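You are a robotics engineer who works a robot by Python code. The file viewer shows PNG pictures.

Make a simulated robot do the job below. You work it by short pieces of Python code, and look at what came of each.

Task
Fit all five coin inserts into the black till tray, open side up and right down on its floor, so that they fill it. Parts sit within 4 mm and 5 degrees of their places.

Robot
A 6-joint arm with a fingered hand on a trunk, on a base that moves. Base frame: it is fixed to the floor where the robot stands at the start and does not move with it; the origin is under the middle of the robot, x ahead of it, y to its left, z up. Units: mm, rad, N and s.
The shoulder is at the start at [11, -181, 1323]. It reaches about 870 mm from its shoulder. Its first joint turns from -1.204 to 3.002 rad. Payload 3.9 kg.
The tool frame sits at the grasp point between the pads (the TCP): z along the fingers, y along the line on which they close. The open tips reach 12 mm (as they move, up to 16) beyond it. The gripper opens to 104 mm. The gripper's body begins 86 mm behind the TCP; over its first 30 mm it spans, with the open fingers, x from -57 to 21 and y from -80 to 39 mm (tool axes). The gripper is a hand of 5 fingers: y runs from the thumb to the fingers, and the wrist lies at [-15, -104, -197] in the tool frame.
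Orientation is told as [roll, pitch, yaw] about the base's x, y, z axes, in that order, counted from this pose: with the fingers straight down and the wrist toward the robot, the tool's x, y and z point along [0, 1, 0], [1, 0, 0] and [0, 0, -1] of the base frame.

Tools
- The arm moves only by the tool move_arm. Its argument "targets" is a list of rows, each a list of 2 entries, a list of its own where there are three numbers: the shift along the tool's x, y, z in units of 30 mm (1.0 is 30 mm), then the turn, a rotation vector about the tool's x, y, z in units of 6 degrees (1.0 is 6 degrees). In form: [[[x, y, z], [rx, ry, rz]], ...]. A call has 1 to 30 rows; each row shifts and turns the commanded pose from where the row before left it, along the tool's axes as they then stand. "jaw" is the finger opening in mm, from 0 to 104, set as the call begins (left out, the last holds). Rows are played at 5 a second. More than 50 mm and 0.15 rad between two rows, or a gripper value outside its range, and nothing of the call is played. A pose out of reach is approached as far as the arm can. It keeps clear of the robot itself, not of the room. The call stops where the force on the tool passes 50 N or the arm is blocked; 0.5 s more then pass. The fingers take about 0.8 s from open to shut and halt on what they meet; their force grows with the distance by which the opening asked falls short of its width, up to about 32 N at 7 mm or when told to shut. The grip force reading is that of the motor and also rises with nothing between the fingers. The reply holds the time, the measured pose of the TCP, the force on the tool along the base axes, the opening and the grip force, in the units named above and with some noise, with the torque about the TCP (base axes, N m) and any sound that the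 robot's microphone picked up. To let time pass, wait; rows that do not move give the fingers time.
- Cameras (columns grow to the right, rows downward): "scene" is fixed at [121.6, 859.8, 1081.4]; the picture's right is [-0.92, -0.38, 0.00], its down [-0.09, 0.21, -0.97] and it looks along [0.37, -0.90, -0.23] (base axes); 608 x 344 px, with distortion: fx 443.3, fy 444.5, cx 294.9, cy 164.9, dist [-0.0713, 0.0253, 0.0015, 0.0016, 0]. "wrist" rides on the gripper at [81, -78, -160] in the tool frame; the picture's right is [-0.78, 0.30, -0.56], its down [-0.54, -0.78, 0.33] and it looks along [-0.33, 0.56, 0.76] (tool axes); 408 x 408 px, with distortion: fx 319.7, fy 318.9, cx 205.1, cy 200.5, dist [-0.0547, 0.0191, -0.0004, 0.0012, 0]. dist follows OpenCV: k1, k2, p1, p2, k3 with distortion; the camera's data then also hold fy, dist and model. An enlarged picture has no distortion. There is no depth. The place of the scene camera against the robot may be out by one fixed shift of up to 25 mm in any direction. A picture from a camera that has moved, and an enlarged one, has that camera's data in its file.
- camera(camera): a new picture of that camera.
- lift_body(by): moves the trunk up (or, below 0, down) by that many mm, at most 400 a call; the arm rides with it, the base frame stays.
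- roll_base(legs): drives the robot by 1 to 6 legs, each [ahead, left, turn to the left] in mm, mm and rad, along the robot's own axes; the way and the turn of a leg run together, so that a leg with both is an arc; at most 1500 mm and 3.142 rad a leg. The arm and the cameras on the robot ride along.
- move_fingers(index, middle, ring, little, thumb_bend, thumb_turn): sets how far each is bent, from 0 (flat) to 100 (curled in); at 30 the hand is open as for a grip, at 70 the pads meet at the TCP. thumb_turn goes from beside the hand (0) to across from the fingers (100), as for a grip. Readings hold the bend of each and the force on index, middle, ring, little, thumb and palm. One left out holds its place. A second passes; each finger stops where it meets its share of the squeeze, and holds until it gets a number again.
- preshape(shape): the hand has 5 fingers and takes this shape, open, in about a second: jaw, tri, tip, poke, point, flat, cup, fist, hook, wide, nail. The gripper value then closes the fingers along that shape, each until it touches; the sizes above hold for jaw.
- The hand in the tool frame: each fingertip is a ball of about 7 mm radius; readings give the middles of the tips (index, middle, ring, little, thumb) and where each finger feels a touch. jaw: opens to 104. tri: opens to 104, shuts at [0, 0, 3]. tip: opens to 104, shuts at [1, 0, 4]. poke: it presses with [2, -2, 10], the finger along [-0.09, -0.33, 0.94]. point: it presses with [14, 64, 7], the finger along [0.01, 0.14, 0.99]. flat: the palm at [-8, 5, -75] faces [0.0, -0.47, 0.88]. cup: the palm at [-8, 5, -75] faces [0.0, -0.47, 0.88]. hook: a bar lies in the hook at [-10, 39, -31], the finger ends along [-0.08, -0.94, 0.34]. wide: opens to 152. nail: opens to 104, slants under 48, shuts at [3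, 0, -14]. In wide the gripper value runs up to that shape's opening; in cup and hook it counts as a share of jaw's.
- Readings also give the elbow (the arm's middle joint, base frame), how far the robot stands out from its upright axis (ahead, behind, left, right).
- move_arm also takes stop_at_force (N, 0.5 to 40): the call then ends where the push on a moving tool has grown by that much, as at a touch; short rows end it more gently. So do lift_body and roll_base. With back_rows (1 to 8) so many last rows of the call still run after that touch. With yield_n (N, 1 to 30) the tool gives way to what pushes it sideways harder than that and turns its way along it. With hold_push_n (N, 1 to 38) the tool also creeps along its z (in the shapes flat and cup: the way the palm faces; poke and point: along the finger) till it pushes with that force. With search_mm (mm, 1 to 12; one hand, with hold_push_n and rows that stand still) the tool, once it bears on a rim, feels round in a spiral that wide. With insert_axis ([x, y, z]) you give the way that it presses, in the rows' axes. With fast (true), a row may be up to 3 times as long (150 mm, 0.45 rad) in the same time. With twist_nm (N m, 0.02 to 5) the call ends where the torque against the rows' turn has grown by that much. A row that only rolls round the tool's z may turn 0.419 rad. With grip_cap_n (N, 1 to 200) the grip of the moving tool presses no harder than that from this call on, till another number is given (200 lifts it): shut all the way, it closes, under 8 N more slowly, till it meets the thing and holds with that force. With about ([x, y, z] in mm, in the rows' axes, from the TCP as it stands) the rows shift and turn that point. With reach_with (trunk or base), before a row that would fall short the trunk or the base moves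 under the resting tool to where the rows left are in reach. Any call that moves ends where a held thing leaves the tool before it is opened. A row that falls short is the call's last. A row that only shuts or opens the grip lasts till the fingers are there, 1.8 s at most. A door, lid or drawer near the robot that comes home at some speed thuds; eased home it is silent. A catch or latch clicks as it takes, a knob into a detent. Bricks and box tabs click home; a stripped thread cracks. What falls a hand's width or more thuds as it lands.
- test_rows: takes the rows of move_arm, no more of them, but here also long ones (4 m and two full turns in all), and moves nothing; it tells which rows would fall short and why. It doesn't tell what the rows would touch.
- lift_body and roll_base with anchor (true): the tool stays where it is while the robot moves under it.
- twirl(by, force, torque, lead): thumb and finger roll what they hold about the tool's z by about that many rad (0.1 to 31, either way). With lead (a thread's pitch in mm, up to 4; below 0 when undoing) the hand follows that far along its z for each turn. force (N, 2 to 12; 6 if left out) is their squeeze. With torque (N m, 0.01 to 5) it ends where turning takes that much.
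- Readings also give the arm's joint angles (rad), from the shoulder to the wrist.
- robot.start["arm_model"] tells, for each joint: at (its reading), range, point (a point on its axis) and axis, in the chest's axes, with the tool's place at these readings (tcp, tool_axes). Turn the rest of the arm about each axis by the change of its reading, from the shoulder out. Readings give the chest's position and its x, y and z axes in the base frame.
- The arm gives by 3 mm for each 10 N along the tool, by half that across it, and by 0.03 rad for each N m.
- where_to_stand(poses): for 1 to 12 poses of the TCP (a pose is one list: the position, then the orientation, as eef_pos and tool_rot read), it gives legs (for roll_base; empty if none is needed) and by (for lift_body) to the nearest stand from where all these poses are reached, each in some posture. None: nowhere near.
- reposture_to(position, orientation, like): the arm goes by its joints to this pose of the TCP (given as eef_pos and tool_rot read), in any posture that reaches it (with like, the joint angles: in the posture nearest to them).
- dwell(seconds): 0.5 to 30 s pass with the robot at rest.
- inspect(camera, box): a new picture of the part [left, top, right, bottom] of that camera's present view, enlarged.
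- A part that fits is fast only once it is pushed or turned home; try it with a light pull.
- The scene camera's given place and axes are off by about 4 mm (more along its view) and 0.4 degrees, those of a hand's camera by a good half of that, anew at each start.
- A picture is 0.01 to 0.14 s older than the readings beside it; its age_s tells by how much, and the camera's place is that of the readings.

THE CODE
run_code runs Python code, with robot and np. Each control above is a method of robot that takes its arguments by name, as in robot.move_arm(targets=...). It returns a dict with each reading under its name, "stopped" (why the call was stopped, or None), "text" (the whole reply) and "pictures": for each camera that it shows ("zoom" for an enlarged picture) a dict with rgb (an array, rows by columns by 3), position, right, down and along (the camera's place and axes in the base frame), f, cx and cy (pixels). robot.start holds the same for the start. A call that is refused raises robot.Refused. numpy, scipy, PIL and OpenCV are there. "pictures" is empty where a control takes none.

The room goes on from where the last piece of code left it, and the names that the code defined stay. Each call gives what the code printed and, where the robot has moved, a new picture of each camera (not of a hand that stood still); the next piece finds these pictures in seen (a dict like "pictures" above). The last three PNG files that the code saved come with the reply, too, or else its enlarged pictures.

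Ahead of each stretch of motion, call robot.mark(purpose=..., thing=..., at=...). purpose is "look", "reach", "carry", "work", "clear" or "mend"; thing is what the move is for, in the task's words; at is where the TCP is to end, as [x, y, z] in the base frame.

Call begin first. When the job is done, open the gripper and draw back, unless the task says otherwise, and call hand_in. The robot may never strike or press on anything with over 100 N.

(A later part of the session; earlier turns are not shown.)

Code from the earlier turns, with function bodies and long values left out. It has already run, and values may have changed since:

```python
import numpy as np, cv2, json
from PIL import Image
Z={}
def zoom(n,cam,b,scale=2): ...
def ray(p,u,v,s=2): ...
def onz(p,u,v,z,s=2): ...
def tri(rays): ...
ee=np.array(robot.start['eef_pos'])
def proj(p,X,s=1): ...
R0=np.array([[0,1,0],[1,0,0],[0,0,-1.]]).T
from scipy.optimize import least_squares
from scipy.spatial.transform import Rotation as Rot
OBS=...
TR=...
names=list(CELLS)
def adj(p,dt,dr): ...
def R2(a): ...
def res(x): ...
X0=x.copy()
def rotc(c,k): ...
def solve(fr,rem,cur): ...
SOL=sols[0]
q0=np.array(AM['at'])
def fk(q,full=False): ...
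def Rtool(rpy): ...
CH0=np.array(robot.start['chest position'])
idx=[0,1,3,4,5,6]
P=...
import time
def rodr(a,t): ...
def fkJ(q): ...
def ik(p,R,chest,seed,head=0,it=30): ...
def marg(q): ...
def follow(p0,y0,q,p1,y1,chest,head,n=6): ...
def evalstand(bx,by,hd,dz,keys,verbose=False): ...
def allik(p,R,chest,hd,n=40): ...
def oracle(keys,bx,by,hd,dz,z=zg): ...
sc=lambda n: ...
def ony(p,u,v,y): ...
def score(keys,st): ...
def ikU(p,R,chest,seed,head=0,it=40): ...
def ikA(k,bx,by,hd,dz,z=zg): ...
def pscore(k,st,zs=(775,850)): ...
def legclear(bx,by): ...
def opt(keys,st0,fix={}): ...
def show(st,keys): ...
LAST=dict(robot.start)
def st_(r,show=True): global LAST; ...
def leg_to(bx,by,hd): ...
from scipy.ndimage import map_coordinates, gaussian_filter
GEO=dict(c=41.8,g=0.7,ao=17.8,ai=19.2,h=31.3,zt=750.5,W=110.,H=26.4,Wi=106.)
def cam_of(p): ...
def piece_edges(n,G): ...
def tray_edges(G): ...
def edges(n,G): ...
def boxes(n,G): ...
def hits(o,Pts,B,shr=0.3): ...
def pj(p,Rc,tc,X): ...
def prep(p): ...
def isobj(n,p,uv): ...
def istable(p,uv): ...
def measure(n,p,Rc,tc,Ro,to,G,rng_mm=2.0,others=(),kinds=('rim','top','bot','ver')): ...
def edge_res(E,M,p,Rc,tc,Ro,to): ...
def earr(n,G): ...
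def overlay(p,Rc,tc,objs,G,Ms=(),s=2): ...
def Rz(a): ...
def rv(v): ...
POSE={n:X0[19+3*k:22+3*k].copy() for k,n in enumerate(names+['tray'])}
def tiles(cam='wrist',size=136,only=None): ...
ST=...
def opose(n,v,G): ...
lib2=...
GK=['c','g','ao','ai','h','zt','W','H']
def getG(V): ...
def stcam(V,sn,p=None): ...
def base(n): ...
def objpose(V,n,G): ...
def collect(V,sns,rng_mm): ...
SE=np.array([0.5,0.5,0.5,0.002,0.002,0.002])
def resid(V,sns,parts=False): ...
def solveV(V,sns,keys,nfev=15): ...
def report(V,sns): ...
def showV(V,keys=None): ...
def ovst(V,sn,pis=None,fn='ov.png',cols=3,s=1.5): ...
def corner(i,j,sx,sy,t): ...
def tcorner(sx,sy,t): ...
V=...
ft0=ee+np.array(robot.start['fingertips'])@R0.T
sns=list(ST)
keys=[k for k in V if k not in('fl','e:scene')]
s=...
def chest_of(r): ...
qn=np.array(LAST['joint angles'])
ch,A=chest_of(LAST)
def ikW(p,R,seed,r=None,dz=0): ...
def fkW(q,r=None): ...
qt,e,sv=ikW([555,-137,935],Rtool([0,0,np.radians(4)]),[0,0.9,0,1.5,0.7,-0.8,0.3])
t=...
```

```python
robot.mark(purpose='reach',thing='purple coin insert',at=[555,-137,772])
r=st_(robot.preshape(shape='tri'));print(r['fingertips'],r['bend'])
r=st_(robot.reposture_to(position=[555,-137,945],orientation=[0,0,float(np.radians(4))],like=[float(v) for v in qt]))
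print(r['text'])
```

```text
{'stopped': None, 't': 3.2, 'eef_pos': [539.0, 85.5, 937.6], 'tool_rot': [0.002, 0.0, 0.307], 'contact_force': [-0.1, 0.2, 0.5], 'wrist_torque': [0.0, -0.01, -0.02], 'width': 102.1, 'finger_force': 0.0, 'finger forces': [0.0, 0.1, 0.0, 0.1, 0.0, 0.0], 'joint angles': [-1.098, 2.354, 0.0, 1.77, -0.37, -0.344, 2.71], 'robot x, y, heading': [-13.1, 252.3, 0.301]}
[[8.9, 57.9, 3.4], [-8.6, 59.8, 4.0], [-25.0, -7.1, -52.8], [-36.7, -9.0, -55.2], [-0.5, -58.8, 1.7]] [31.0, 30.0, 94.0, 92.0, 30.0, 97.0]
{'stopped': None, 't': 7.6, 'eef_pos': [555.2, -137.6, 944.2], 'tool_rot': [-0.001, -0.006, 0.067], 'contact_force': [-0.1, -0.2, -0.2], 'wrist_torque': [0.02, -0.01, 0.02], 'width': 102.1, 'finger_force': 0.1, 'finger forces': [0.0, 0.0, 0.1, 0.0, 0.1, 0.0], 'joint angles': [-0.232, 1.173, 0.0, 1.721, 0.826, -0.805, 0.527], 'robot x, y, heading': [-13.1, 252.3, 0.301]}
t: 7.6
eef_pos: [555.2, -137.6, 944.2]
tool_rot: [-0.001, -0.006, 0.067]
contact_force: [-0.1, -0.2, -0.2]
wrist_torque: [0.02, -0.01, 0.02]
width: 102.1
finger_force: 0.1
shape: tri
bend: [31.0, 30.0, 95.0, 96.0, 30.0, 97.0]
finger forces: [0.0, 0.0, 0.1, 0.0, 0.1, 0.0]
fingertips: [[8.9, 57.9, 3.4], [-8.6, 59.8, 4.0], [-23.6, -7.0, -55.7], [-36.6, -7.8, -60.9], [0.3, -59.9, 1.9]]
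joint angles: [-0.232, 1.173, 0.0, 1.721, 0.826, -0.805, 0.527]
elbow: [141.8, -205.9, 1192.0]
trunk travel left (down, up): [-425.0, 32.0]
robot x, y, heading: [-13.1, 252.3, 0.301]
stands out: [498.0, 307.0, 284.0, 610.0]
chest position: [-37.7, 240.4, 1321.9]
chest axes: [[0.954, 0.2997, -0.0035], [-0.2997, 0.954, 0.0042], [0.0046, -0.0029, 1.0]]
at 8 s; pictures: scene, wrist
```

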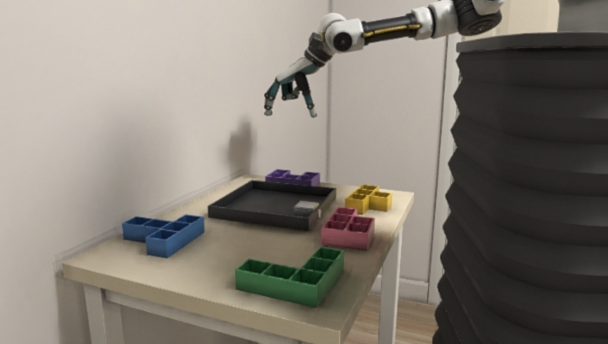

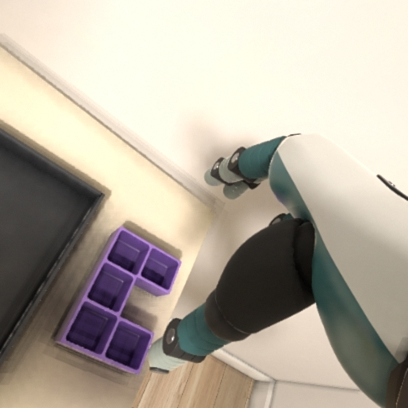

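```python
CT=[]  # camera pose in the tool frame, sampled from readings
def note_ct(p,r):
    Rc,tc=cam_of(p);Rt=Rtool(r['tool_rot']);CT.append(np.r_[Rt.T@(tc-r['eef_pos']),Rot.from_matrix(Rt.T@Rc).as_rotvec()])
note_ct(robot.start['pictures']['wrist'],robot.start)
def station(sn,objs,size=136):
    G=getG(V);p=robot.camera(camera='wrist')['pictures']['wrist'];note_ct(p,LAST);Rc,tc=cam_of(p);pts=[]
    for n in objs:
        Ro,to=objpose(V,n,G);A,B=earr(base(n),G);X=np.vstack([A,B,(A+B)/2])@Ro.T+to
        X=X[(X-tc)@Rc[:,2]>30];x=(X-tc)@Rc;X=X[np.hypot(x[:,0],x[:,1])/x[:,2]<1.05]
        if len(X):pts.append(proj(p,X))
    ST[sn]=dict(cam='w',pics=tiles(size=size,only=np.vstack(pts)),objs=list(objs),pts=[],read=LAST,full=p);V['e:'+sn]=np.zeros(6)
def fit(sn,keys,rgs=(2.5,1.2,0.8)):
    for rg in rgs:
        collect(V,[sn],rg);s=solveV(V,[sn],keys,10)
    report(V,[sn]);showV(V,keys);return s
station('w2',['purple','tray']);fit('w2',['e:w2'])
r=st_(robot.lift_body(by=-110));print(r['chest position'],r['chest axes'],r['stands out'])
```

```text
{('w2', 'tray'): (22, 0.1), ('w2', 'purple'): (157, 0.11)}
e:w2 [ 0.14 -0.75 -0.14 -0.13 -0.02 -0.1 ]
{'stopped': None, 't': 9.5, 'eef_pos': [555.9, -137.1, 835.2], 'tool_rot': [-0.003, 0.003, 0.068], 'contact_force': [-0.1, -0.5, -0.3], 'wrist_torque': [0.03, 0.01, -0.01], 'width': 102.1, 'finger_force': 0.0, 'finger forces': [0.0, 0.0, 0.0, 0.0, 0.1, 0.1], 'joint angles': [-0.367, 1.346, 0.0, 1.763, 0.827, -0.653, 0.71], 'robot x, y, heading': [-13.1, 252.4, 0.301]}
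[-25.9, 245.0, 1210.3] [[0.9526, 0.2995, -0.0541], [-0.2997, 0.954, 0.0041], [0.0529, 0.0123, 0.9985]] [499.0, 306.0, 284.0, 609.0]
at 10 s; pictures: scene, wrist, 163_zoom.png, 164_zoom.png, 165_zoom.png
```

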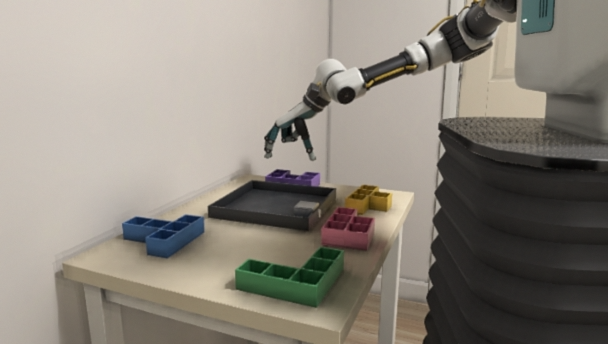

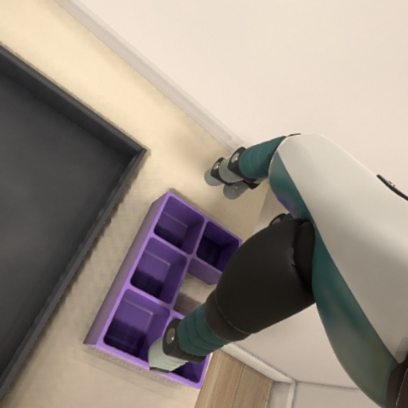

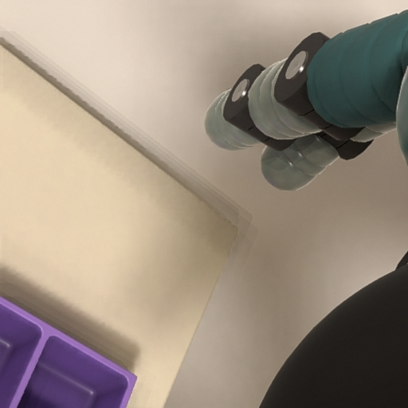

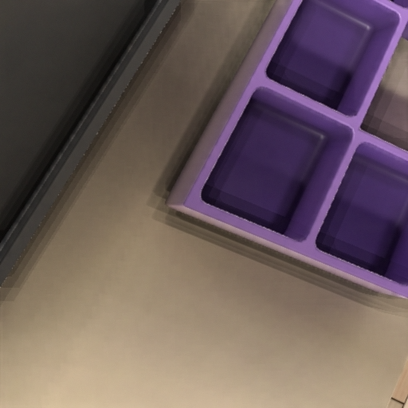

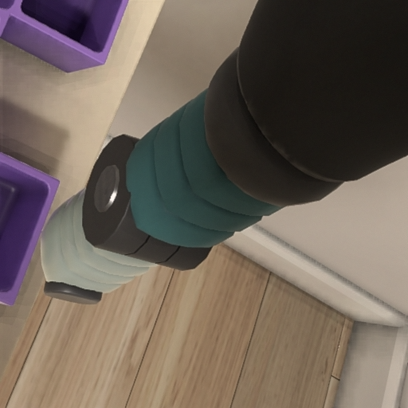

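```python
station('w3',['purple','tray']);fit('w3',['e:w3'])
def globalfit(sns=None,rg=0.8,nfev=6,recollect=None):
    sns=sns or list(ST)
    collect(V,recollect if recollect is not None else sns,rg)
    keys=['G','cs','cw','fl']+['e:'+s for s in sns if ST[s]['cam']=='w']+sorted({'o:'+n for s in sns for n in ST[s]['objs']})
    s=solveV(V,sns,keys,nfev);report(V,sns);showV(V,keys);return s
t=time.time();s=globalfit();print(time.time()-t)
print(np.array2string(np.array(CT),precision=4))
def ikP(xy,yw,z):
    a=np.radians(yw)-LAST['robot x, y, heading'][2]
    return ikW([*xy,z],Rtool([0,0,np.radians(yw)]),[0.3,0.3,0,1.5,0.5*a,-1.2-0.3*abs(a),-0.9*a])
for k in['pu_pick','pu_place','pi_pick','pi_place','bl_pickbar','bl_placebar']:
    for z in(770,830):
        q,e,sv=ikP(*P[k],z);print('  ',k,z,q[idx],'e%.0f m%.2f sv%.0f'%(e,marg(q),sv))
ovst(V,'w3',s=1)
```

```text
{('w3', 'tray'): (22, 0.07), ('w3', 'purple'): (114, 0.11)}
e:w3 [-0.58  0.02 -0.01  0.07  0.09 -0.08]
{('scene', 'green'): (229, 0.03), ('scene', 'pink'): (383, 0.08), ('scene', 'blue'): (204, 0.08), ('scene', 'tray'): (163, 0.11), ('scene', 'purple'): (280, 0.11), ('scene', 'yellow'): (156, 0.12), ('w0', 'purple'): (72, 0.03), ('w1', 'blue'): (160, 0.1), ('w1', 'tray'): (30, 0.08), ('w1', 'purple'): (70, 0.06), ('w2', 'tray'): (22, 0.09), ('w2', 'purple'): (157, 0.08), ('w3', 'tray'): (21, 0.06), ('w3', 'purple'): (114, 0.08)}
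G [ 41.94   0.68  17.52  19.51  31.51 750.39 109.73  27.13]
cs [  2.24  18.08 -10.27  -0.13   0.1   -0.09]
cw [-0.86  1.82  0.14 -0.13 -0.05  0.03]
fl [3.]
e:w0 [ 0.11  0.11  0.15  0.05 -0.   -0.01]
e:w1 [-0.05  0.13 -0.07 -0.01  0.01  0.07]
o:green [319.35 355.96  -0.29]
o:blue [605.97 269.43   3.95]
o:pink [347.16 111.1    4.  ]
o:yellow [349.55 -72.7   -3.76]
o:purple [ 555.47 -136.71    3.93]
o:tray [522.89  22.78   3.45]
e:w2 [ 0.24 -0.54 -0.11 -0.12 -0.05 -0.05]
e:w3 [-0.39  0.28 -0.01  0.07  0.06 -0.03]
10.574424266815186
[[  80.9606  -79.9823 -160.5799   -0.6742    0.6731    2.5066]
 [  81.4582  -78.7452 -161.8569   -0.6704    0.6687    2.507 ]
 [  80.4757  -78.061  -161.0087   -0.6761    0.6715    2.5044]]
   pu_pick 770 [-0.14  0.99  1.61  0.76 -0.78  0.38] e0 m0.90 sv58
   pu_pick 830 [-0.36  1.32  1.75  0.84 -0.65  0.68] e0 m0.77 sv18
   pu_place 770 [ 0.63  0.21  1.01 -0.47 -1.66  1.65] e0 m0.34 sv81
   pu_place 830 [ 0.66  0.23  1.15 -0.47 -1.81  1.56] e0 m0.19 sv91
   pi_pick 770 [-0.26  0.78  2.21  1.25 -1.32 -0.93] e0 m0.31 sv52
   pi_pick 830 [-0.3   1.11  2.34  1.42 -1.11 -0.76] e0 m0.17 sv29
   pi_place 770 [ 0.16  0.34  1.76  0.17 -1.23  0.31] e0 m0.75 sv94
   pi_place 830 [ 0.2   0.4   1.89  0.22 -1.41  0.34] e0 m0.60 sv81
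   bl_pickbar 770 [ 0.83  0.09  0.93  0.69 -1.57 -1.34] e0 m0.43 sv58
   bl_pickbar 830 [ 0.83  0.09  1.12  0.71 -1.72 -1.22] e0 m0.28 sv73
   bl_placebar 770 [-0.05  0.19  2.04  0.   -1.31  0.32] e0 m0.48 sv81
   bl_placebar 830 [ 0.01  0.23  2.18  0.04 -1.51  0.33] e0 m0.34 sv65
at 10 s; pictures: ov.png
```

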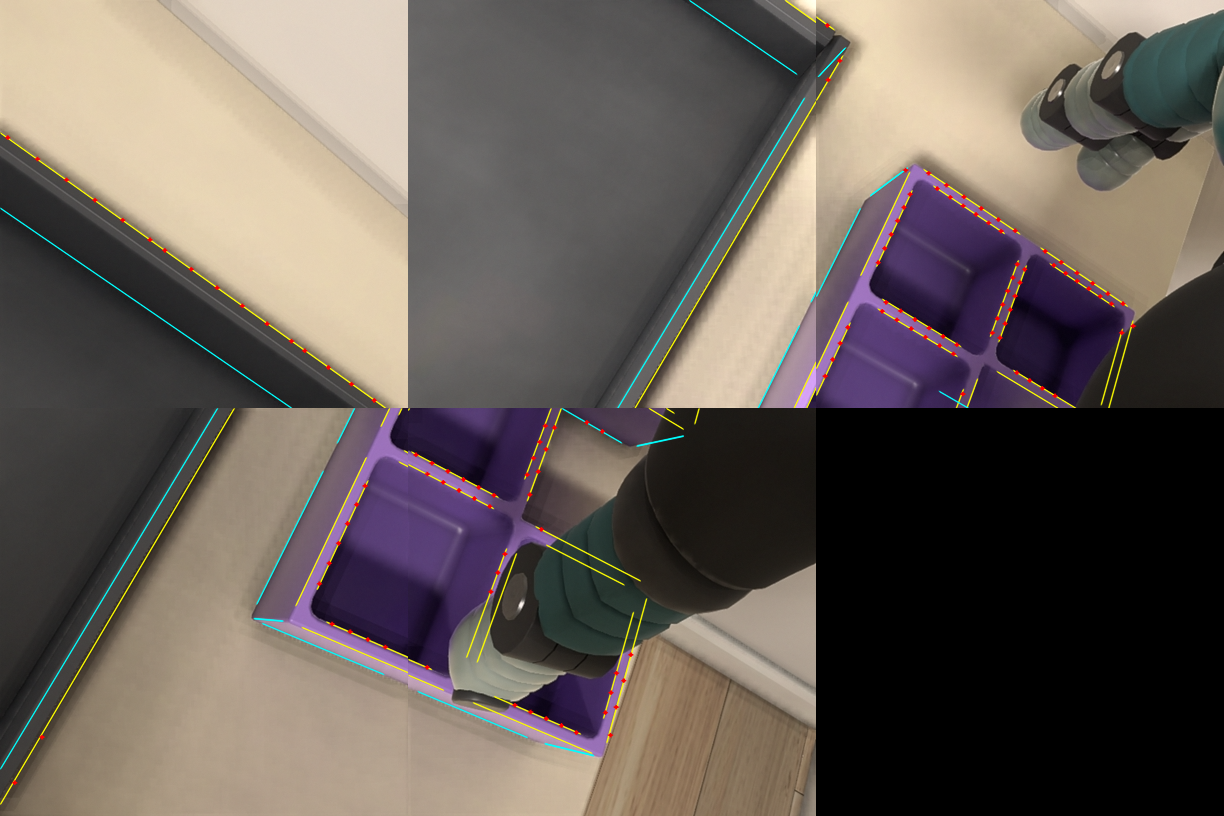

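```python
lib3=r'''
def ctm():
    m=np.array(CT).mean(0);return rv(m[3:]),m[:3]
def tool_from_cam(p,e=None):
    Rc,tc=cam_of(p);Rm,tm=ctm()
    if e is not None: Rc=rv(e[3:])@Rc;tc=tc+e[:3]
    Rt=Rc@Rm.T;return Rt,tc-Rt@tm
def tool_st(sn): return tool_from_cam(ST[sn]['pics'][0],V['e:'+sn])
def tool_now():
    p=robot.camera(camera='wrist')['pictures']['wrist'];return tool_from_cam(p)
def rpy(R): return Rot.from_matrix(R@R0.T).as_euler('xyz')
def rows_from(R,t,poses):
    rows=[]
    for Rn,tn in poses:
        rows.append([[float(v) for v in R.T@(np.array(tn)-t)/30],[float(v) for v in Rot.from_matrix(R.T@Rn).as_rotvec()/np.radians(6)]]);R,t=Rn,np.array(tn,float)
    return rows
def line(R,t,R1,t1,n,ease=True):
    d=Rot.from_matrix(R.T@R1).as_rotvec();out=[]
    for s in np.linspace(0,1,n+1)[1:]:
        if ease and n>2: s=0.5*s+0.5*(3*s*s-2*s**3)
        out.append((R@rv(d*s),np.array(t)*(1-s)+np.array(t1)*s))
    return out
def Ry(yw): return Rtool([0,0,yw])
def checkpath(poses):
    q=np.array(LAST['joint angles']);mm=9;ms=999;mq=0
    for R,t in poses:
        q1,e,sv=ikW(t,R,q);mq=max(mq,np.abs(q1-q).max());q=q1;mm=min(mm,marg(q));ms=min(ms,sv)
        if e>1: print('IK FAIL',t,e)
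    print('margin %.2f sv %.0f maxstep %.2f'%(mm,ms,mq),q[idx])
'''
open('lib3.py','w').write(lib3);exec(lib3)
R,t=tool_st('w3');print(t,np.degrees(rpy(R)))
v=V['o:purple'];Rg=Ry(v[2]);tg=np.array([v[0],v[1],803.])
ps=line(R,t,Rg,tg,4);checkpath(ps)
r=st_(robot.move_arm(targets=rows_from(R,t,ps),jaw=56));print(r['fingertips'],r['bend'])
station('w4',['purple','tray']);fit('w4',['e:w4'])
R,t=tool_st('w4');print(t,np.degrees(rpy(R)))
zoom('tmp','scene',[245,130,345,187]);zoom('tmp2','wrist',[110,160,330,380])
```

```text
[ 556.38 -137.37  835.08] [-0.21  0.18  3.89]
margin 0.78 sv 25 maxstep 0.09 [-0.21  1.12  1.69  0.8  -0.77  0.49]
{'stopped': None, 't': 10.8, 'eef_pos': [552.0, -135.7, 802.7], 'tool_rot': [0.004, -0.004, 0.07], 'contact_force': [-0.7, 0.5, 0.7], 'wrist_torque': [-0.01, 0.03, -0.01], 'width': 49.9, 'finger_force': 0.1, 'finger forces': [0.0, 0.1, 0.0, 0.0, 0.0, 0.0], 'joint angles': [-0.237, 1.131, 0.0, 1.705, 0.778, -0.745, 0.529], 'robot x, y, heading': [-13.1, 252.3, 0.301]}
[[8.8, 32.1, 3.9], [-9.0, 33.3, 4.1], [-24.9, -6.9, -55.7], [-36.8, -8.2, -62.8], [0.1, -31.2, 2.5]] [51.0, 50.0, 95.0, 97.0, 51.0, 100.0]
{('w4', 'tray'): (34, 0.1), ('w4', 'purple'): (97, 0.1)}
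e:w4 [ 0.07 -0.06  0.64 -0.08 -0.05  0.01]
[ 553.31 -136.43  802.34] [ 0.08 -0.25  3.86]
tmp (346, 608, 3) 2690.0 303.3 211.5
tmp2 (408, 408, 3) 580.0 176.6 74.1
at 11 s; pictures: scene, wrist, z_tmp.png, z_tmp2.png
```

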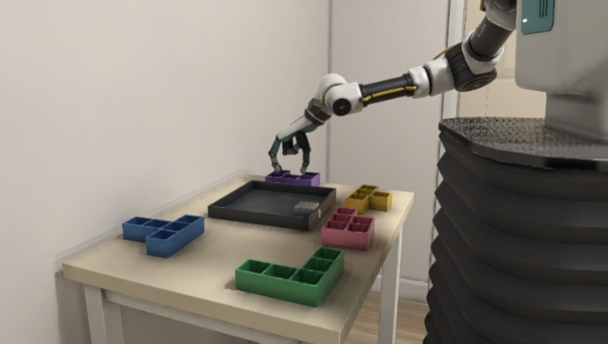

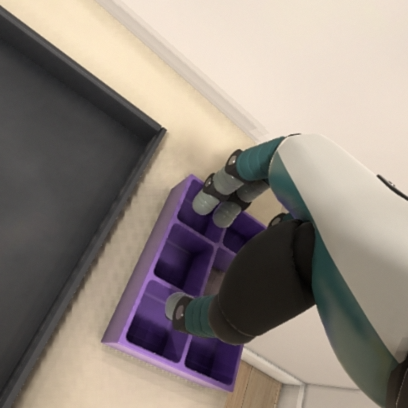

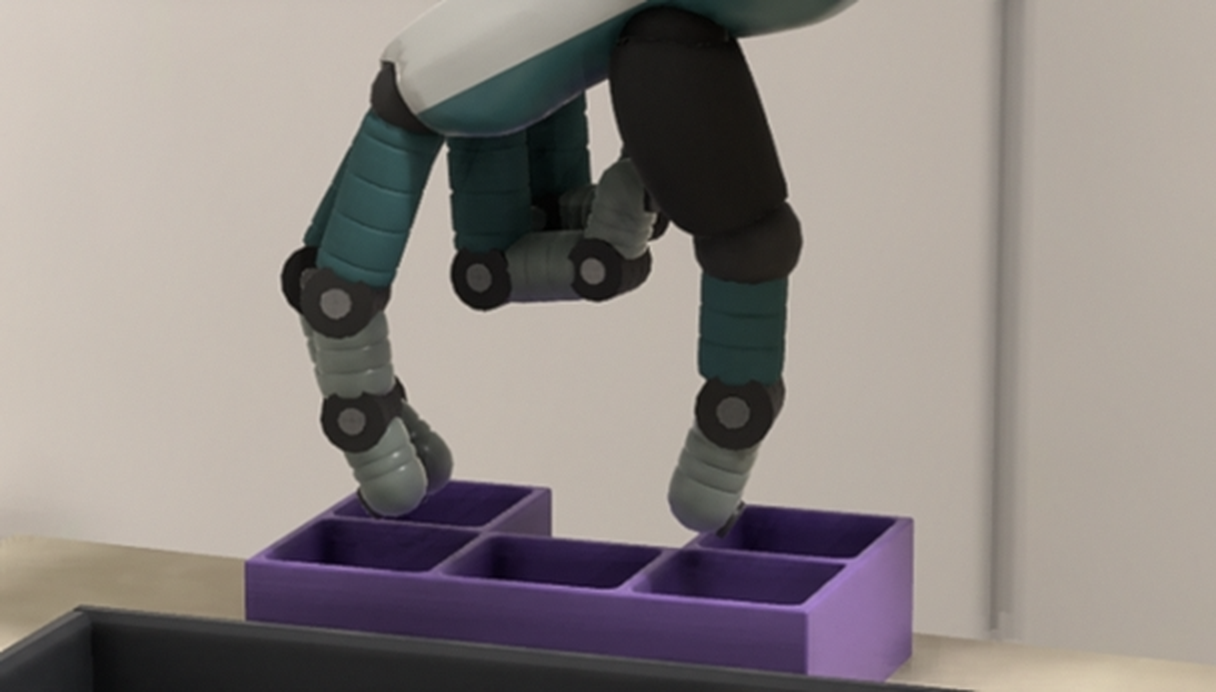

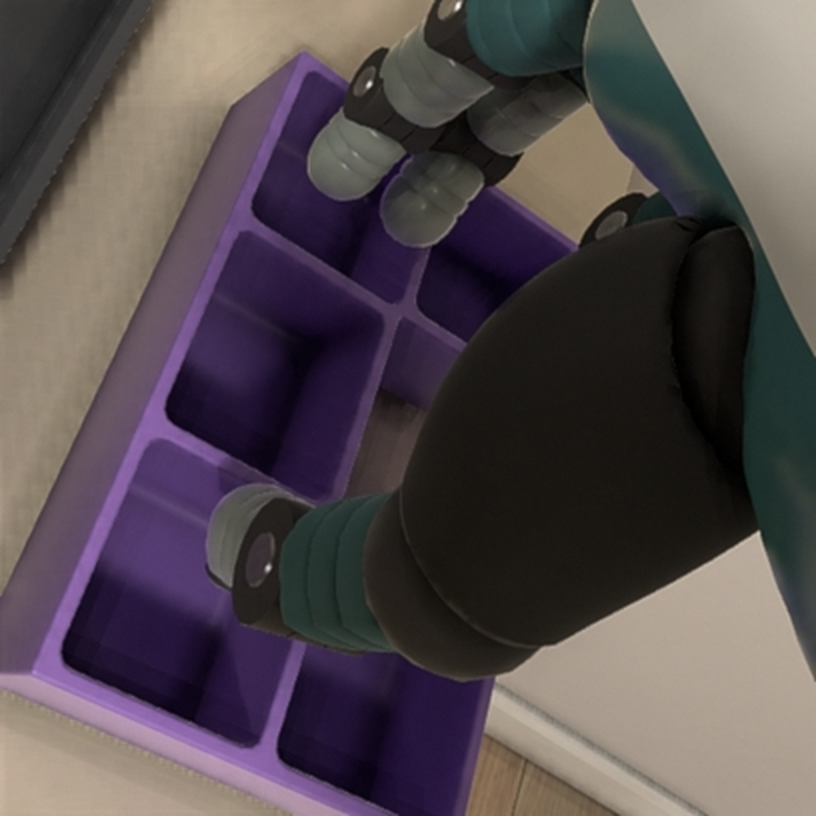

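```python
def showtips(p,sn,fn='tips.png',s=2):
    R,t=tool_st(sn);Rc,tc=stcam(V,sn,p);G=getG(V)
    im=overlay(p,Rc,tc,[(base(n),*objpose(V,n,G)) for n in ST[sn]['objs']],G,s=s)
    for k in(0,1,4):
        X=t+R@np.array(LAST['fingertips'][k]);uv=(pj(p,Rc,tc,X)+0.5)*s-0.5;rad=7*p['f']*s/np.linalg.norm(X-tc)
        cv2.circle(im,tuple(np.round(uv).astype(int).tolist()),int(round(rad)),(255,0,0),1,cv2.LINE_AA)
    Image.fromarray(im).save(fn)
showtips(Z['tmp2'],'w4',s=3)
Ro,to=objpose(V,'purple',getG(V));R,t=tool_st('w4')
print((t+np.array(LAST['fingertips'])@R.T-to)@Ro)
```

```text
[[ 29.99   9.2   16.7 ]
 [ 31.17  -8.6   16.48]
 [ -9.3  -24.54  76.08]
 [-10.64 -36.45  83.15]
 [-33.32   0.57  17.81]]
at 11 s; pictures: tips.png
```

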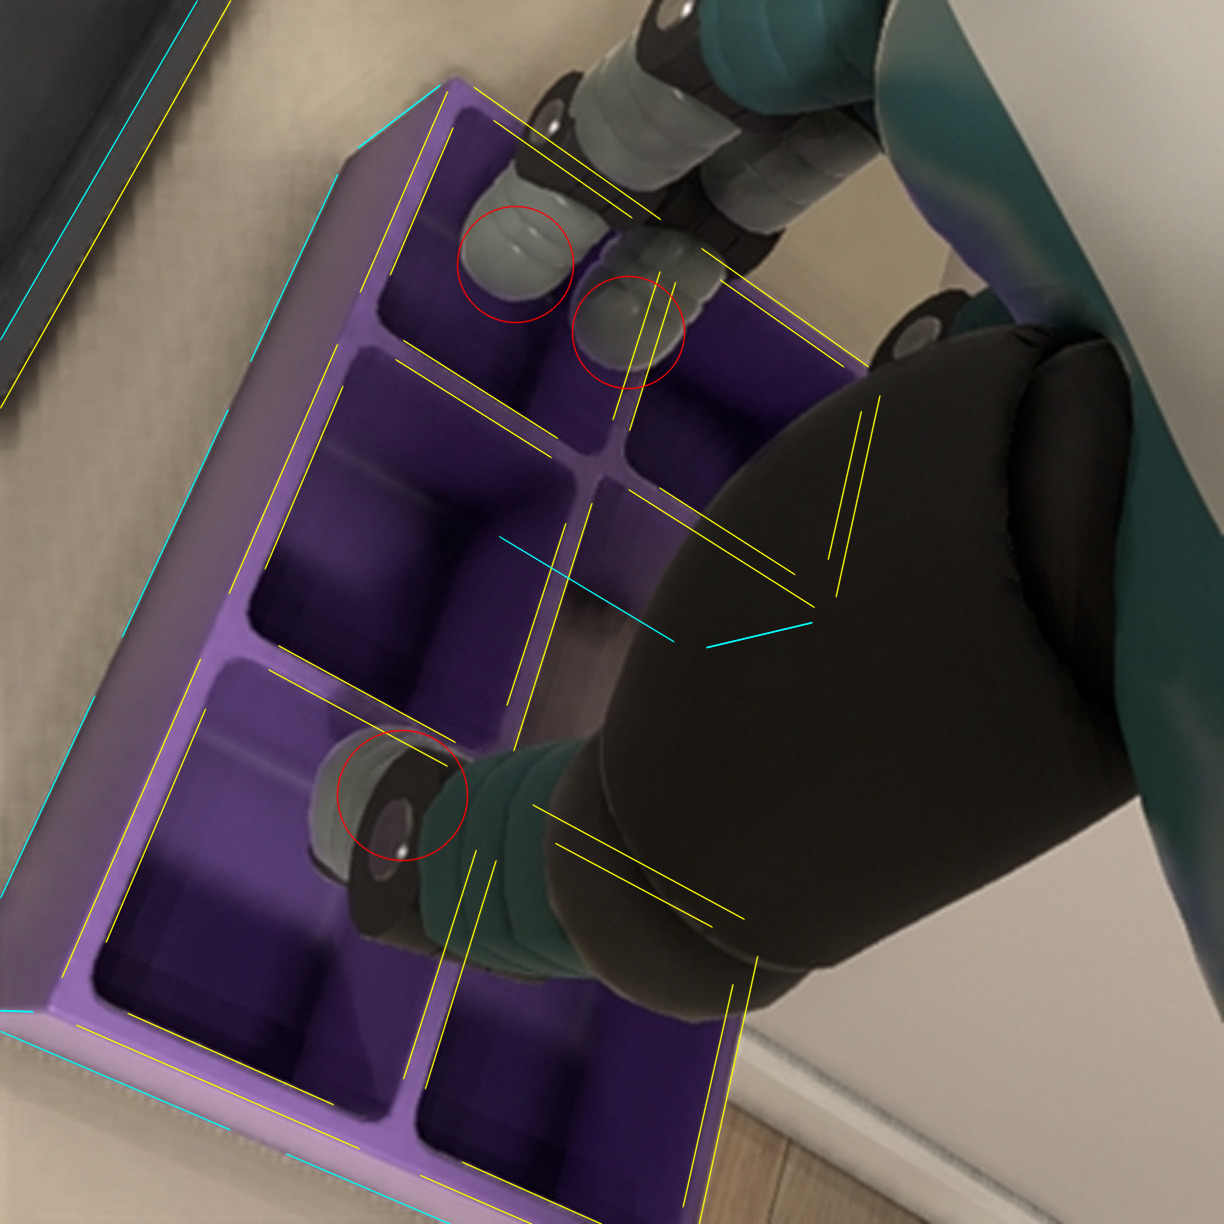

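```python
v=V['o:purple'];Rg=Ry(v[2]);tg=np.r_[v[:2]+R2(v[2])@[-0.5,-1.2],775.]
R,t=tool_st('w4')
ps=[(Rg,np.r_[tg[:2],796.]),(Rg,np.r_[tg[:2],786.]),(Rg,tg)]
r=st_(robot.move_arm(targets=rows_from(R,t,ps),jaw=61,stop_at_force=6));print(r['fingertips'])
station('w5',['purple','tray']);fit('w5',['e:w5'])
R,t=tool_st('w5');print(t,np.degrees(rpy(R)))
Ro,to=objpose(V,'purple',getG(V));print((t+np.array(LAST['fingertips'])@R.T-to)@Ro)
zoom('tmp','scene',[245,130,345,187]);zoom('tmp2','wrist',[110,140,330,360])
```

```text
{'stopped': None, 't': 12.4, 'eef_pos': [556.5, -137.7, 775.0], 'tool_rot': [0.004, -0.004, 0.07], 'contact_force': [-0.4, 0.8, -0.2], 'wrist_torque': [0.0, 0.02, -0.01], 'width': 59.9, 'finger_force': 0.0, 'finger forces': [0.0, 0.4, 0.1, 0.0, 0.1, 0.0], 'joint angles': [-0.143, 1.0, 0.0, 1.621, 0.754, -0.784, 0.393], 'robot x, y, heading': [-13.1, 252.3, 0.301]}
[[8.1, 37.0, 3.5], [-8.0, 37.1, 3.7], [-25.7, -7.5, -54.8], [-37.4, -7.4, -62.1], [-0.1, -38.4, 2.5]]
{('w5', 'tray'): (34, 0.11), ('w5', 'purple'): (91, 0.09)}
e:w5 [ 0.73  0.1   0.49 -0.02 -0.12 -0.01]
[ 557.04 -138.42  775.15] [ 0.15 -0.32  3.99]
[[ 38.47   6.34 -10.01]
 [ 38.59  -9.76 -10.26]
 [ -6.32 -27.67  47.94]
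 [ -6.25 -39.39  55.21]
 [-36.93  -1.95  -9.46]]
tmp (346, 608, 3) 2690.0 303.3 211.5
tmp2 (408, 408, 3) 581.8 176.5 111.2
at 12 s; pictures: scene, wrist, z_tmp.png, z_tmp2.png
```

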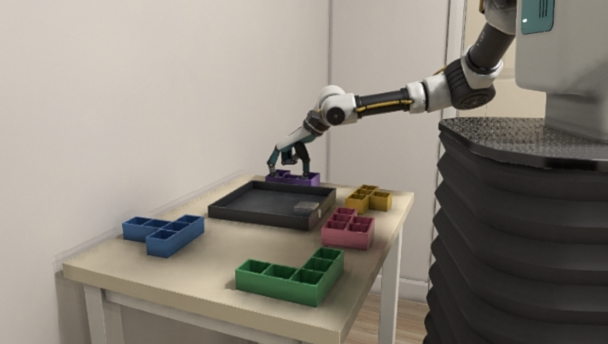

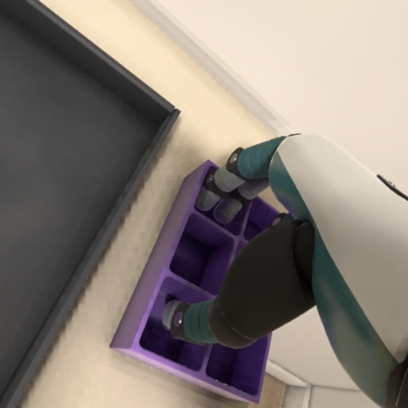

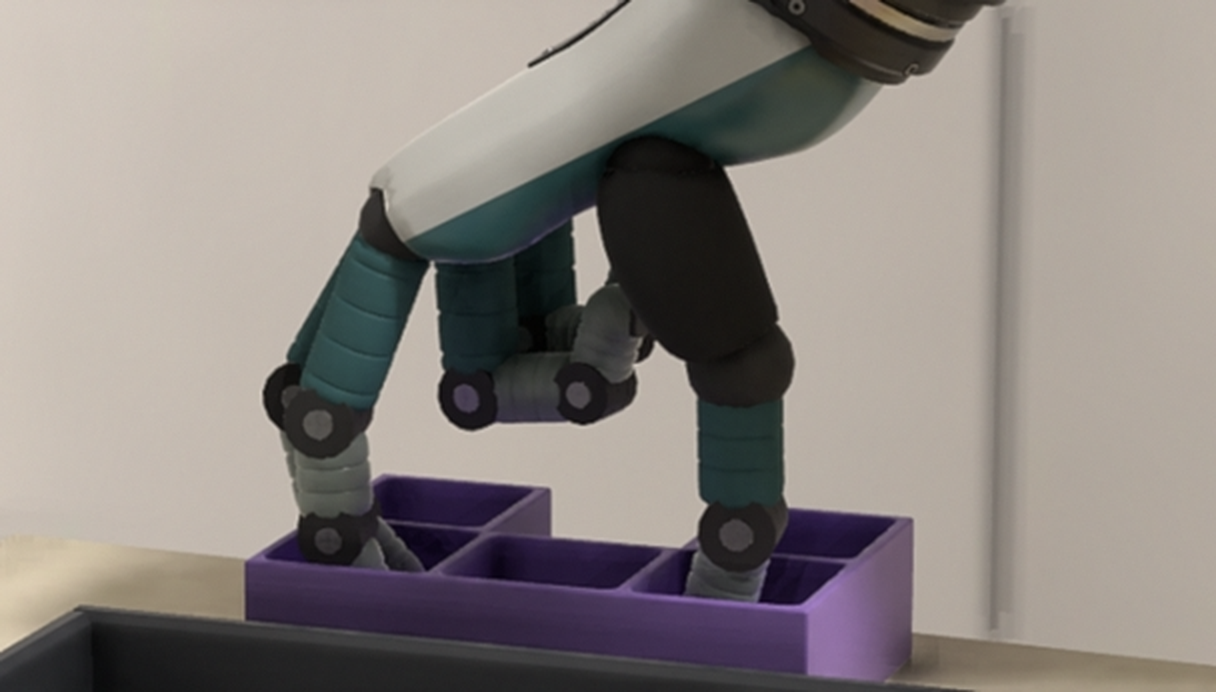

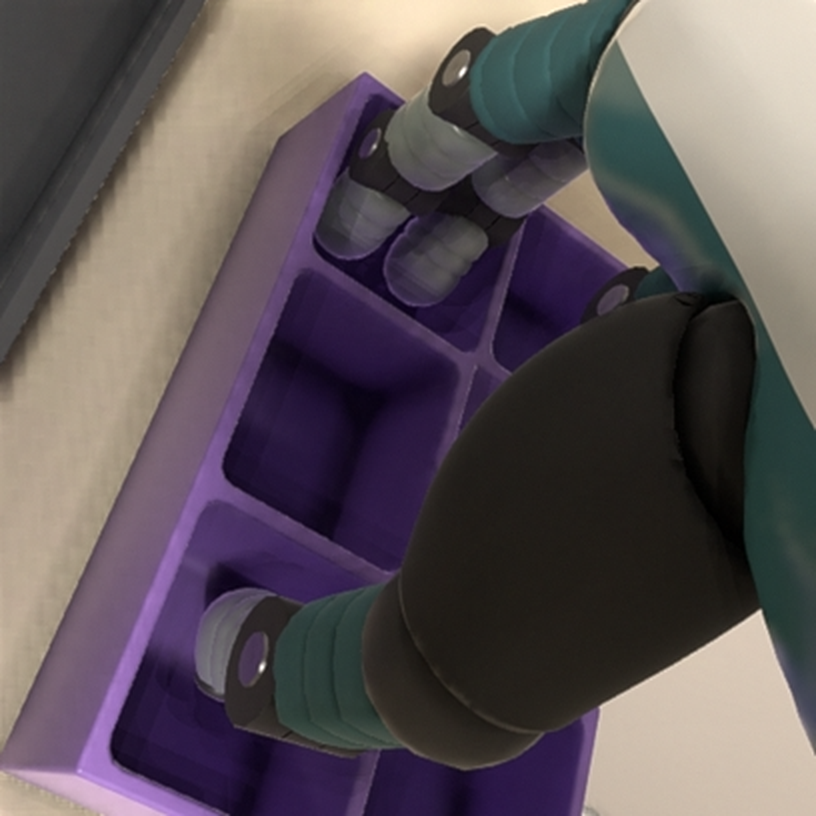

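```python
ZR=[[0,0,0],[0,0,0]]
r=st_(robot.move_arm(targets=[ZR],jaw=0,grip_cap_n=18));print(r['text'])
def held(sn,n,guess,objs=(),rgs=(3,1.5,0.8),size=136):
    Ro,to=guess;yw=np.arctan2(Ro[1,0]-Ro[0,1],Ro[0,0]+Ro[1,1]);w=Rot.from_matrix(Ro@Rz(yw).T).as_rotvec()
    k=n+'@'+sn;V['o:'+k]=np.array([to[0],to[1],yw,to[2],w[0],w[1]])
    station(sn,[k]+list(objs),size);fit(sn,['o:'+k]+(['e:'+sn] if objs else []),rgs)
    R,t=tool_st(sn);Ro,to=objpose(V,k,getG(V));HG=(R.T@Ro,R.T@(to-t))
    print('tool',t,np.degrees(rpy(R)),'in hand',HG[1],np.degrees(Rot.from_matrix(HG[0]@R0).as_rotvec()))
    return HG
HG=held('w6','purple',objpose(V,'purple',getG(V)),['tray'])
```

```text
{'stopped': None, 't': 13.8, 'eef_pos': [556.6, -137.8, 775.0], 'tool_rot': [0.004, -0.004, 0.07], 'contact_force': [-0.9, -0.6, -0.3], 'wrist_torque': [0.01, 0.03, 0.01], 'width': 39.6, 'finger_force': 17.6, 'finger forces': [7.5, 7.4, 0.0, 0.1, 15.1, 0.1], 'joint angles': [-0.143, 1.0, 0.0, 1.62, 0.752, -0.782, 0.393], 'robot x, y, heading': [-13.1, 252.3, 0.301]}
t: 13.8
eef_pos: [556.6, -137.8, 775.0]
tool_rot: [0.004, -0.004, 0.07]
contact_force: [-0.9, -0.6, -0.3]
mean force: [-0.29, 0.07, -0.03]
wrist_torque: [0.01, 0.03, 0.01]
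width: 39.6
finger_force: 17.6
shape: tri
bend: [55.0, 55.0, 97.0, 98.0, 54.0, 100.0]
finger forces: [7.5, 7.4, 0.0, 0.1, 15.1, 0.1]
fingertips: [[9.9, 26.6, 3.7], [-8.6, 26.2, 3.8], [-25.3, -6.7, -57.8], [-35.9, -8.3, -64.0], [-0.5, -28.4, 2.9]]
touch: [[9.2, 22.4, 3.8], [-8.2, 21.8, 4.4], -, -, [-0.1, -23.0, 2.9]]
joint angles: [-0.143, 1.0, 0.0, 1.62, 0.752, -0.782, 0.393]
elbow: [143.0, -177.7, 1031.0]
joints allow a turn about the tool's z of: [2.618, -1.396]
trunk travel left (down, up): [-315.0, 142.0]
robot x, y, heading: [-13.1, 252.3, 0.301]
stands out: [487.0, 306.0, 284.0, 612.0]
chest position: [-25.7, 245.0, 1210.4]
chest axes: [[0.9526, 0.2994, -0.0543], [-0.2996, 0.954, 0.0042], [0.0531, 0.0123, 0.9985]]
{('w6', 'tray'): (36, 0.08), ('w6', 'purple@w6'): (87, 0.07)}
o:purple@w6 [ 556.85 -136.05    3.45  781.52   -0.31   -0.19]
e:w6 [ 0.48  0.6   0.46  0.09 -0.15  0.05]
tool [ 557.09 -137.45  775.05] [ 0.27 -0.39  4.04] in hand [ 1.44 -0.1  -6.46] [ 0.22 -0.59  0.59]
at 14 s; pictures: scene, wrist, 206_zoom.png, 207_zoom.png, 208_zoom.png
```

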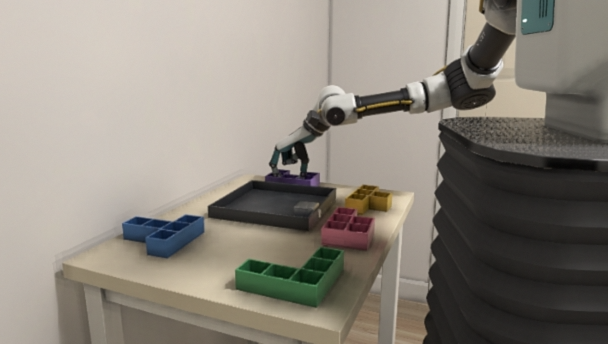

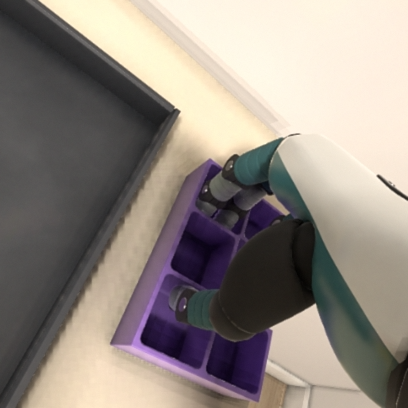

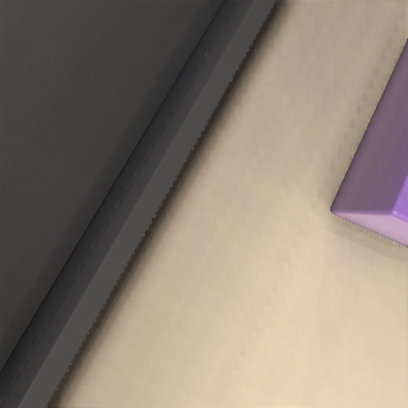

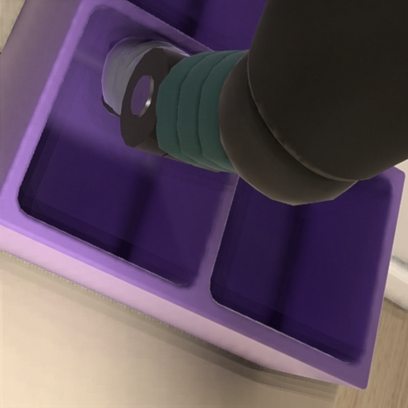

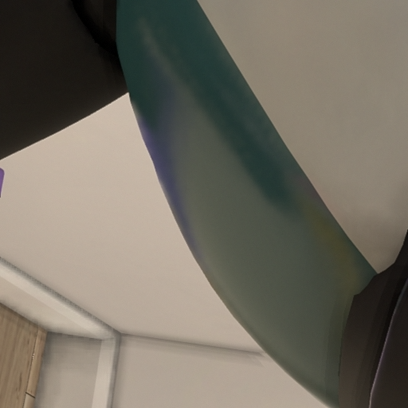

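```python
def profile(sn,D,tr,us=np.arange(101,113,0.2),z=0):
    G=getG(V);Ro,to=objpose(V,'tray',G);D=np.array([*D,0.]);T=np.array([-D[1],D[0],0]);acc=[]
    for p in ST[sn]['pics']:
        Rc,tc=stcam(V,sn,p)
        for tt in tr:
            uv=pj(p,Rc,tc,(us[:,None]*D+tt*T+[0,0,z])@Ro.T+to)
            if uv.min()>1 and uv[:,0].max()<p['rgb'].shape[1]-2 and uv[:,1].max()<p['rgb'].shape[0]-2:acc.append(map_coordinates(p['rgb'].astype(float).mean(2),[uv[:,1],uv[:,0]],order=1))
    return us,np.mean(acc,0),len(acc)
im=np.full((600,1200,3),255,np.uint8)
for k,(sn,D,tr) in enumerate([('w3',(1,0),np.arange(-95,-40,1.)),('w5',(1,0),np.arange(-95,-40,1.)),('w3',(0,-1),np.arange(20,95,1.)),('w5',(0,-1),np.arange(20,95,1.)),('w1',(0,1),np.arange(-90,60,1.))]):
    us,pr,n=profile(sn,D,tr);print(sn,D,n)
    cv2.polylines(im,[np.stack([(us-101)*100,600-pr*4],1).astype(np.int32)],False,[(255,0,0),(255,128,0),(0,160,0),(0,200,200),(0,0,255)][k],2)
for u in range(101,113):cv2.line(im,((u-101)*100,0),((u-101)*100,600),(200,200,200));cv2.putText(im,str(u),((u-101)*100+2,590),0,0.6,(0,0,0))
Image.fromarray(im).save('prof.png')
zoom('tmp2','wrist',[120,75,188,143])
```

```text
w3 (1, 0) 43
w5 (1, 0) 50
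w3 (0, -1) 61
w5 (0, -1) 38
w1 (0, 1) 141
tmp2 (408, 408, 3) 1875.8 507.0 746.8
at 14 s; pictures: prof.png, z_tmp2.png
```

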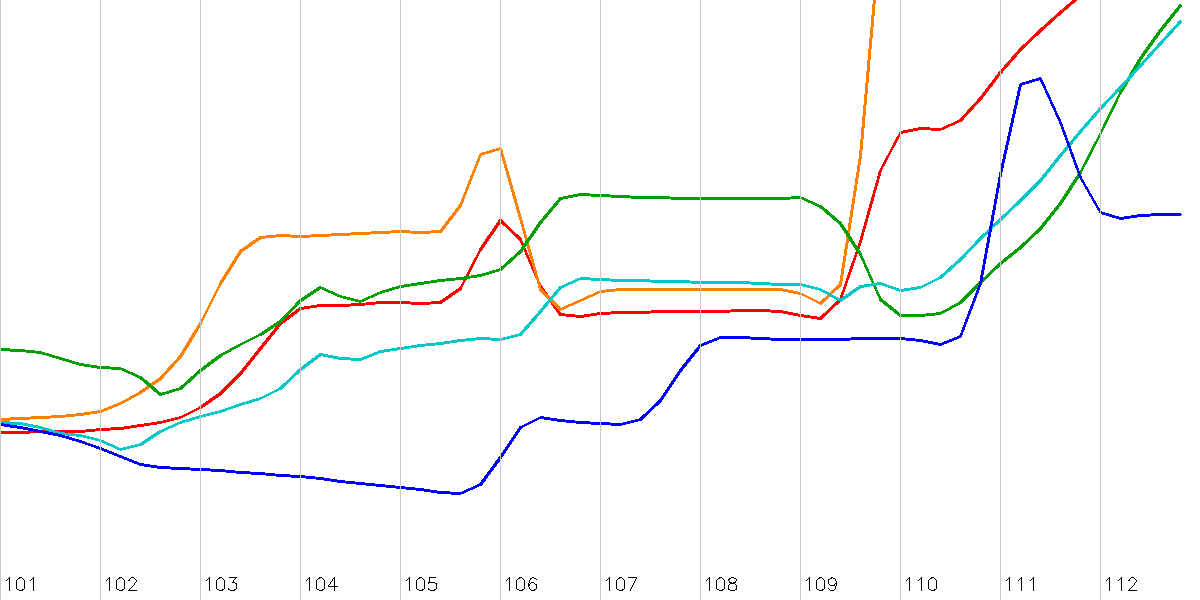

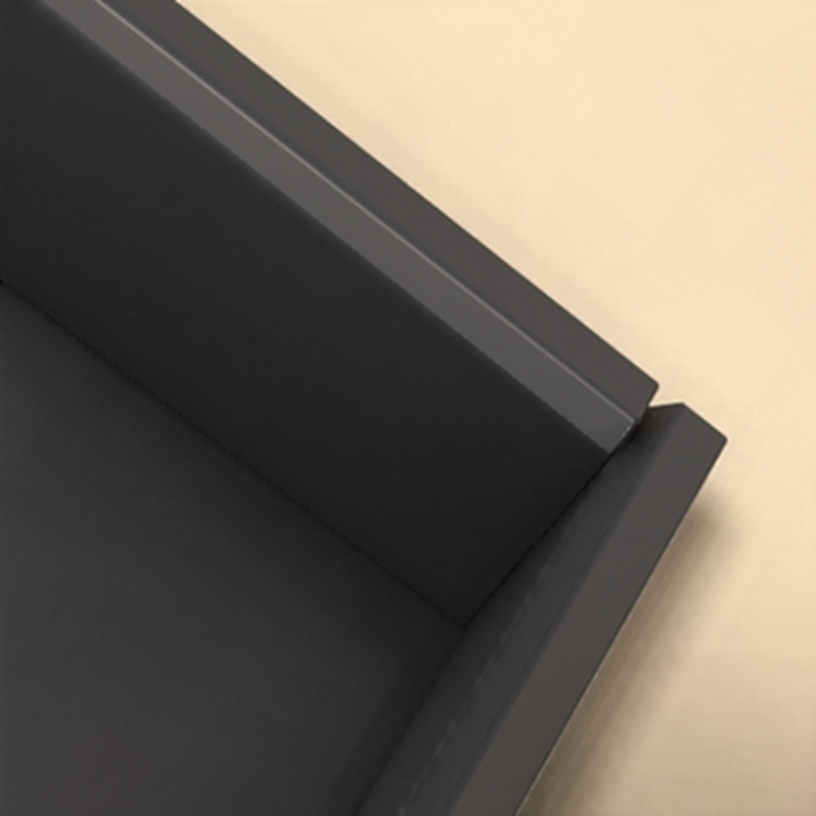

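```python
lib4=r'''
def slot(n,off=(0,0),z=None,dyaw=0):
    G=getG(V);k,i,j=SOL[n];tv=V['o:tray'];a=tv[2]+(k if k<2 else k-4)*np.pi/2+dyaw
    xy=tv[:2]+R2(tv[2])@(np.array([i,j])*G['c']+off)
    return Rz(a),np.r_[xy,z]
def tool_for(Ro,to,HG):
    R=Ro@HG[0].T;return R,to-R@HG[1]
def arc(R,t,R1,t1,ztop,n,up=(0.3,0.75),down=2):
    ps=[(R,np.r_[t[:2],t[2]+(ztop-t[2])*u]) for u in up]
    mid=line(R,np.r_[t[:2],ztop],R1,np.r_[t1[:2],ztop],n)
    for k,(Rm,tm) in enumerate(mid):
        w=max(0,(k-(n-1-down))/(down+1.0));tm[2]=ztop+(t1[2]-ztop)*w*w if down else ztop
    return ps+mid+[(R1,np.array(t1,float))]
def intray(k):
    G=getG(V);Rt,tt=objpose(V,'tray',G);Ro,to=objpose(V,k,G);n=base(k);kk,i,j=SOL[n]
    Rr=Rt.T@Ro@Rz(-kk*np.pi/2);w=np.degrees(Rot.from_matrix(Rr).as_rotvec())
    pb=Rt.T@(to+Ro@[0,0,-G['h']]-tt)
    print(k,'bottom off',pb[:2]-np.array([i,j])*G['c'],'over rim %.1f'%pb[2],'tilt/yaw',w)
'''
open('lib4.py','w').write(lib4);exec(lib4)
G=getG(V);ZRIM=G['zt']+G['H']
R,t=tool_st('w6')
R1,t1=tool_for(*slot('purple',(-0.8,0.8),ZRIM+G['h']+10),HG)
ps=arc(R,t,R1,t1,822,14);checkpath(ps);rows=rows_from(R,t,ps)
print(np.abs(np.array(rows)[:,1]).max()*np.radians(6),t1);print(robot.test_rows(targets=rows)['text'])
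```

```text
margin 0.22 sv 37 maxstep 0.14 [ 0.64  0.22  1.13 -0.48 -1.77  1.59]
0.13967506162362223 [606.93 -13.51 812.55]
every row is in reach
fingertips at the last pose, as now bent (base frame): [[616.0, -39.0, 808.0], [599.0, -40.0, 808.0], [580.0, -8.0, 870.0], [569.0, -8.0, 876.0], [604.0, 15.0, 809.0]]
at 14 s; pictures: scene, wrist
```

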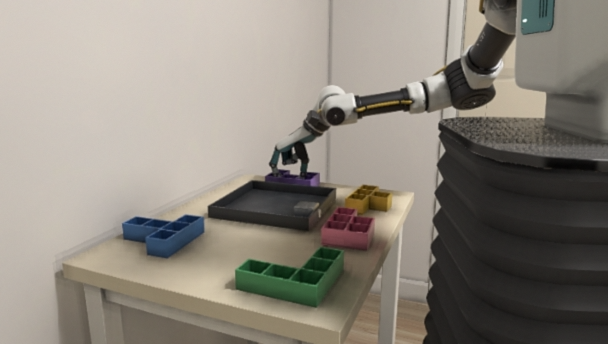

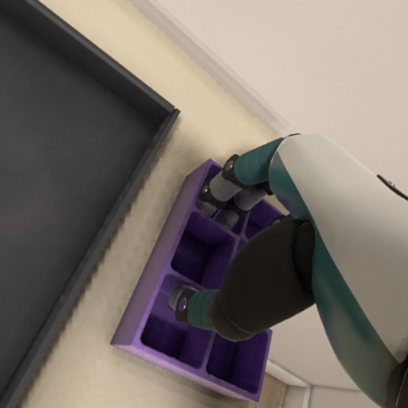

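```python
robot.mark(purpose='carry',thing='purple coin insert',at=[float(t1[0]),float(t1[1]),778.])
r=st_(robot.move_arm(targets=rows));print(r['fingertips'],r.get('touch'))
def heldnow(sn,n,HG,objs):
    R,t=tool_now();return held(sn,n,(R@HG[0],t+R@HG[1]),objs)
HG=heldnow('w7','purple',HG,['tray']);intray('purple@w7');ovst(V,'w7',s=1)
```

```text
{'stopped': None, 't': 17.6, 'eef_pos': [605.1, -12.8, 812.9], 'tool_rot': [-0.001, -0.007, -1.497], 'contact_force': [1.1, 0.0, -0.6], 'wrist_torque': [0.0, -0.01, 0.01], 'width': 38.1, 'finger_force': 17.5, 'finger forces': [9.1, 8.2, 0.0, 0.0, 17.3, 0.0], 'joint angles': [0.632, 0.211, 0.0, 1.14, -0.487, -1.778, 1.587], 'robot x, y, heading': [-13.1, 252.3, 0.301]}
[[9.9, 26.6, 3.7], [-8.2, 25.4, 4.1], [-25.3, -3.5, -64.7], [-36.2, -4.7, -70.9], [1.0, -28.4, 3.4]] [[9.2, 22.5, 3.8], [-8.5, 21.9, 4.2], None, None, [0.3, -22.9, 2.8]]
{('w7', 'tray'): (21, 0.12), ('w7', 'purple@w7'): (99, 0.06)}
o:purple@w7 [604.79 -14.53 -86.74 819.87  -0.08  -0.54]
e:w7 [-0.52 -0.03  0.11 -0.04  0.11 -0.14]
tool [603.27 -14.52 813.01] [ -0.19  -0.61 -85.83] in hand [ 1.49  0.2  -6.86] [0.5  0.71 0.9 ]
purple@w7 bottom off [-4.08 -0.29] over rim 10.8 tilt/yaw [-0.11 -0.53 -0.18]
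at 18 s; pictures: scene, wrist, ov.png
```

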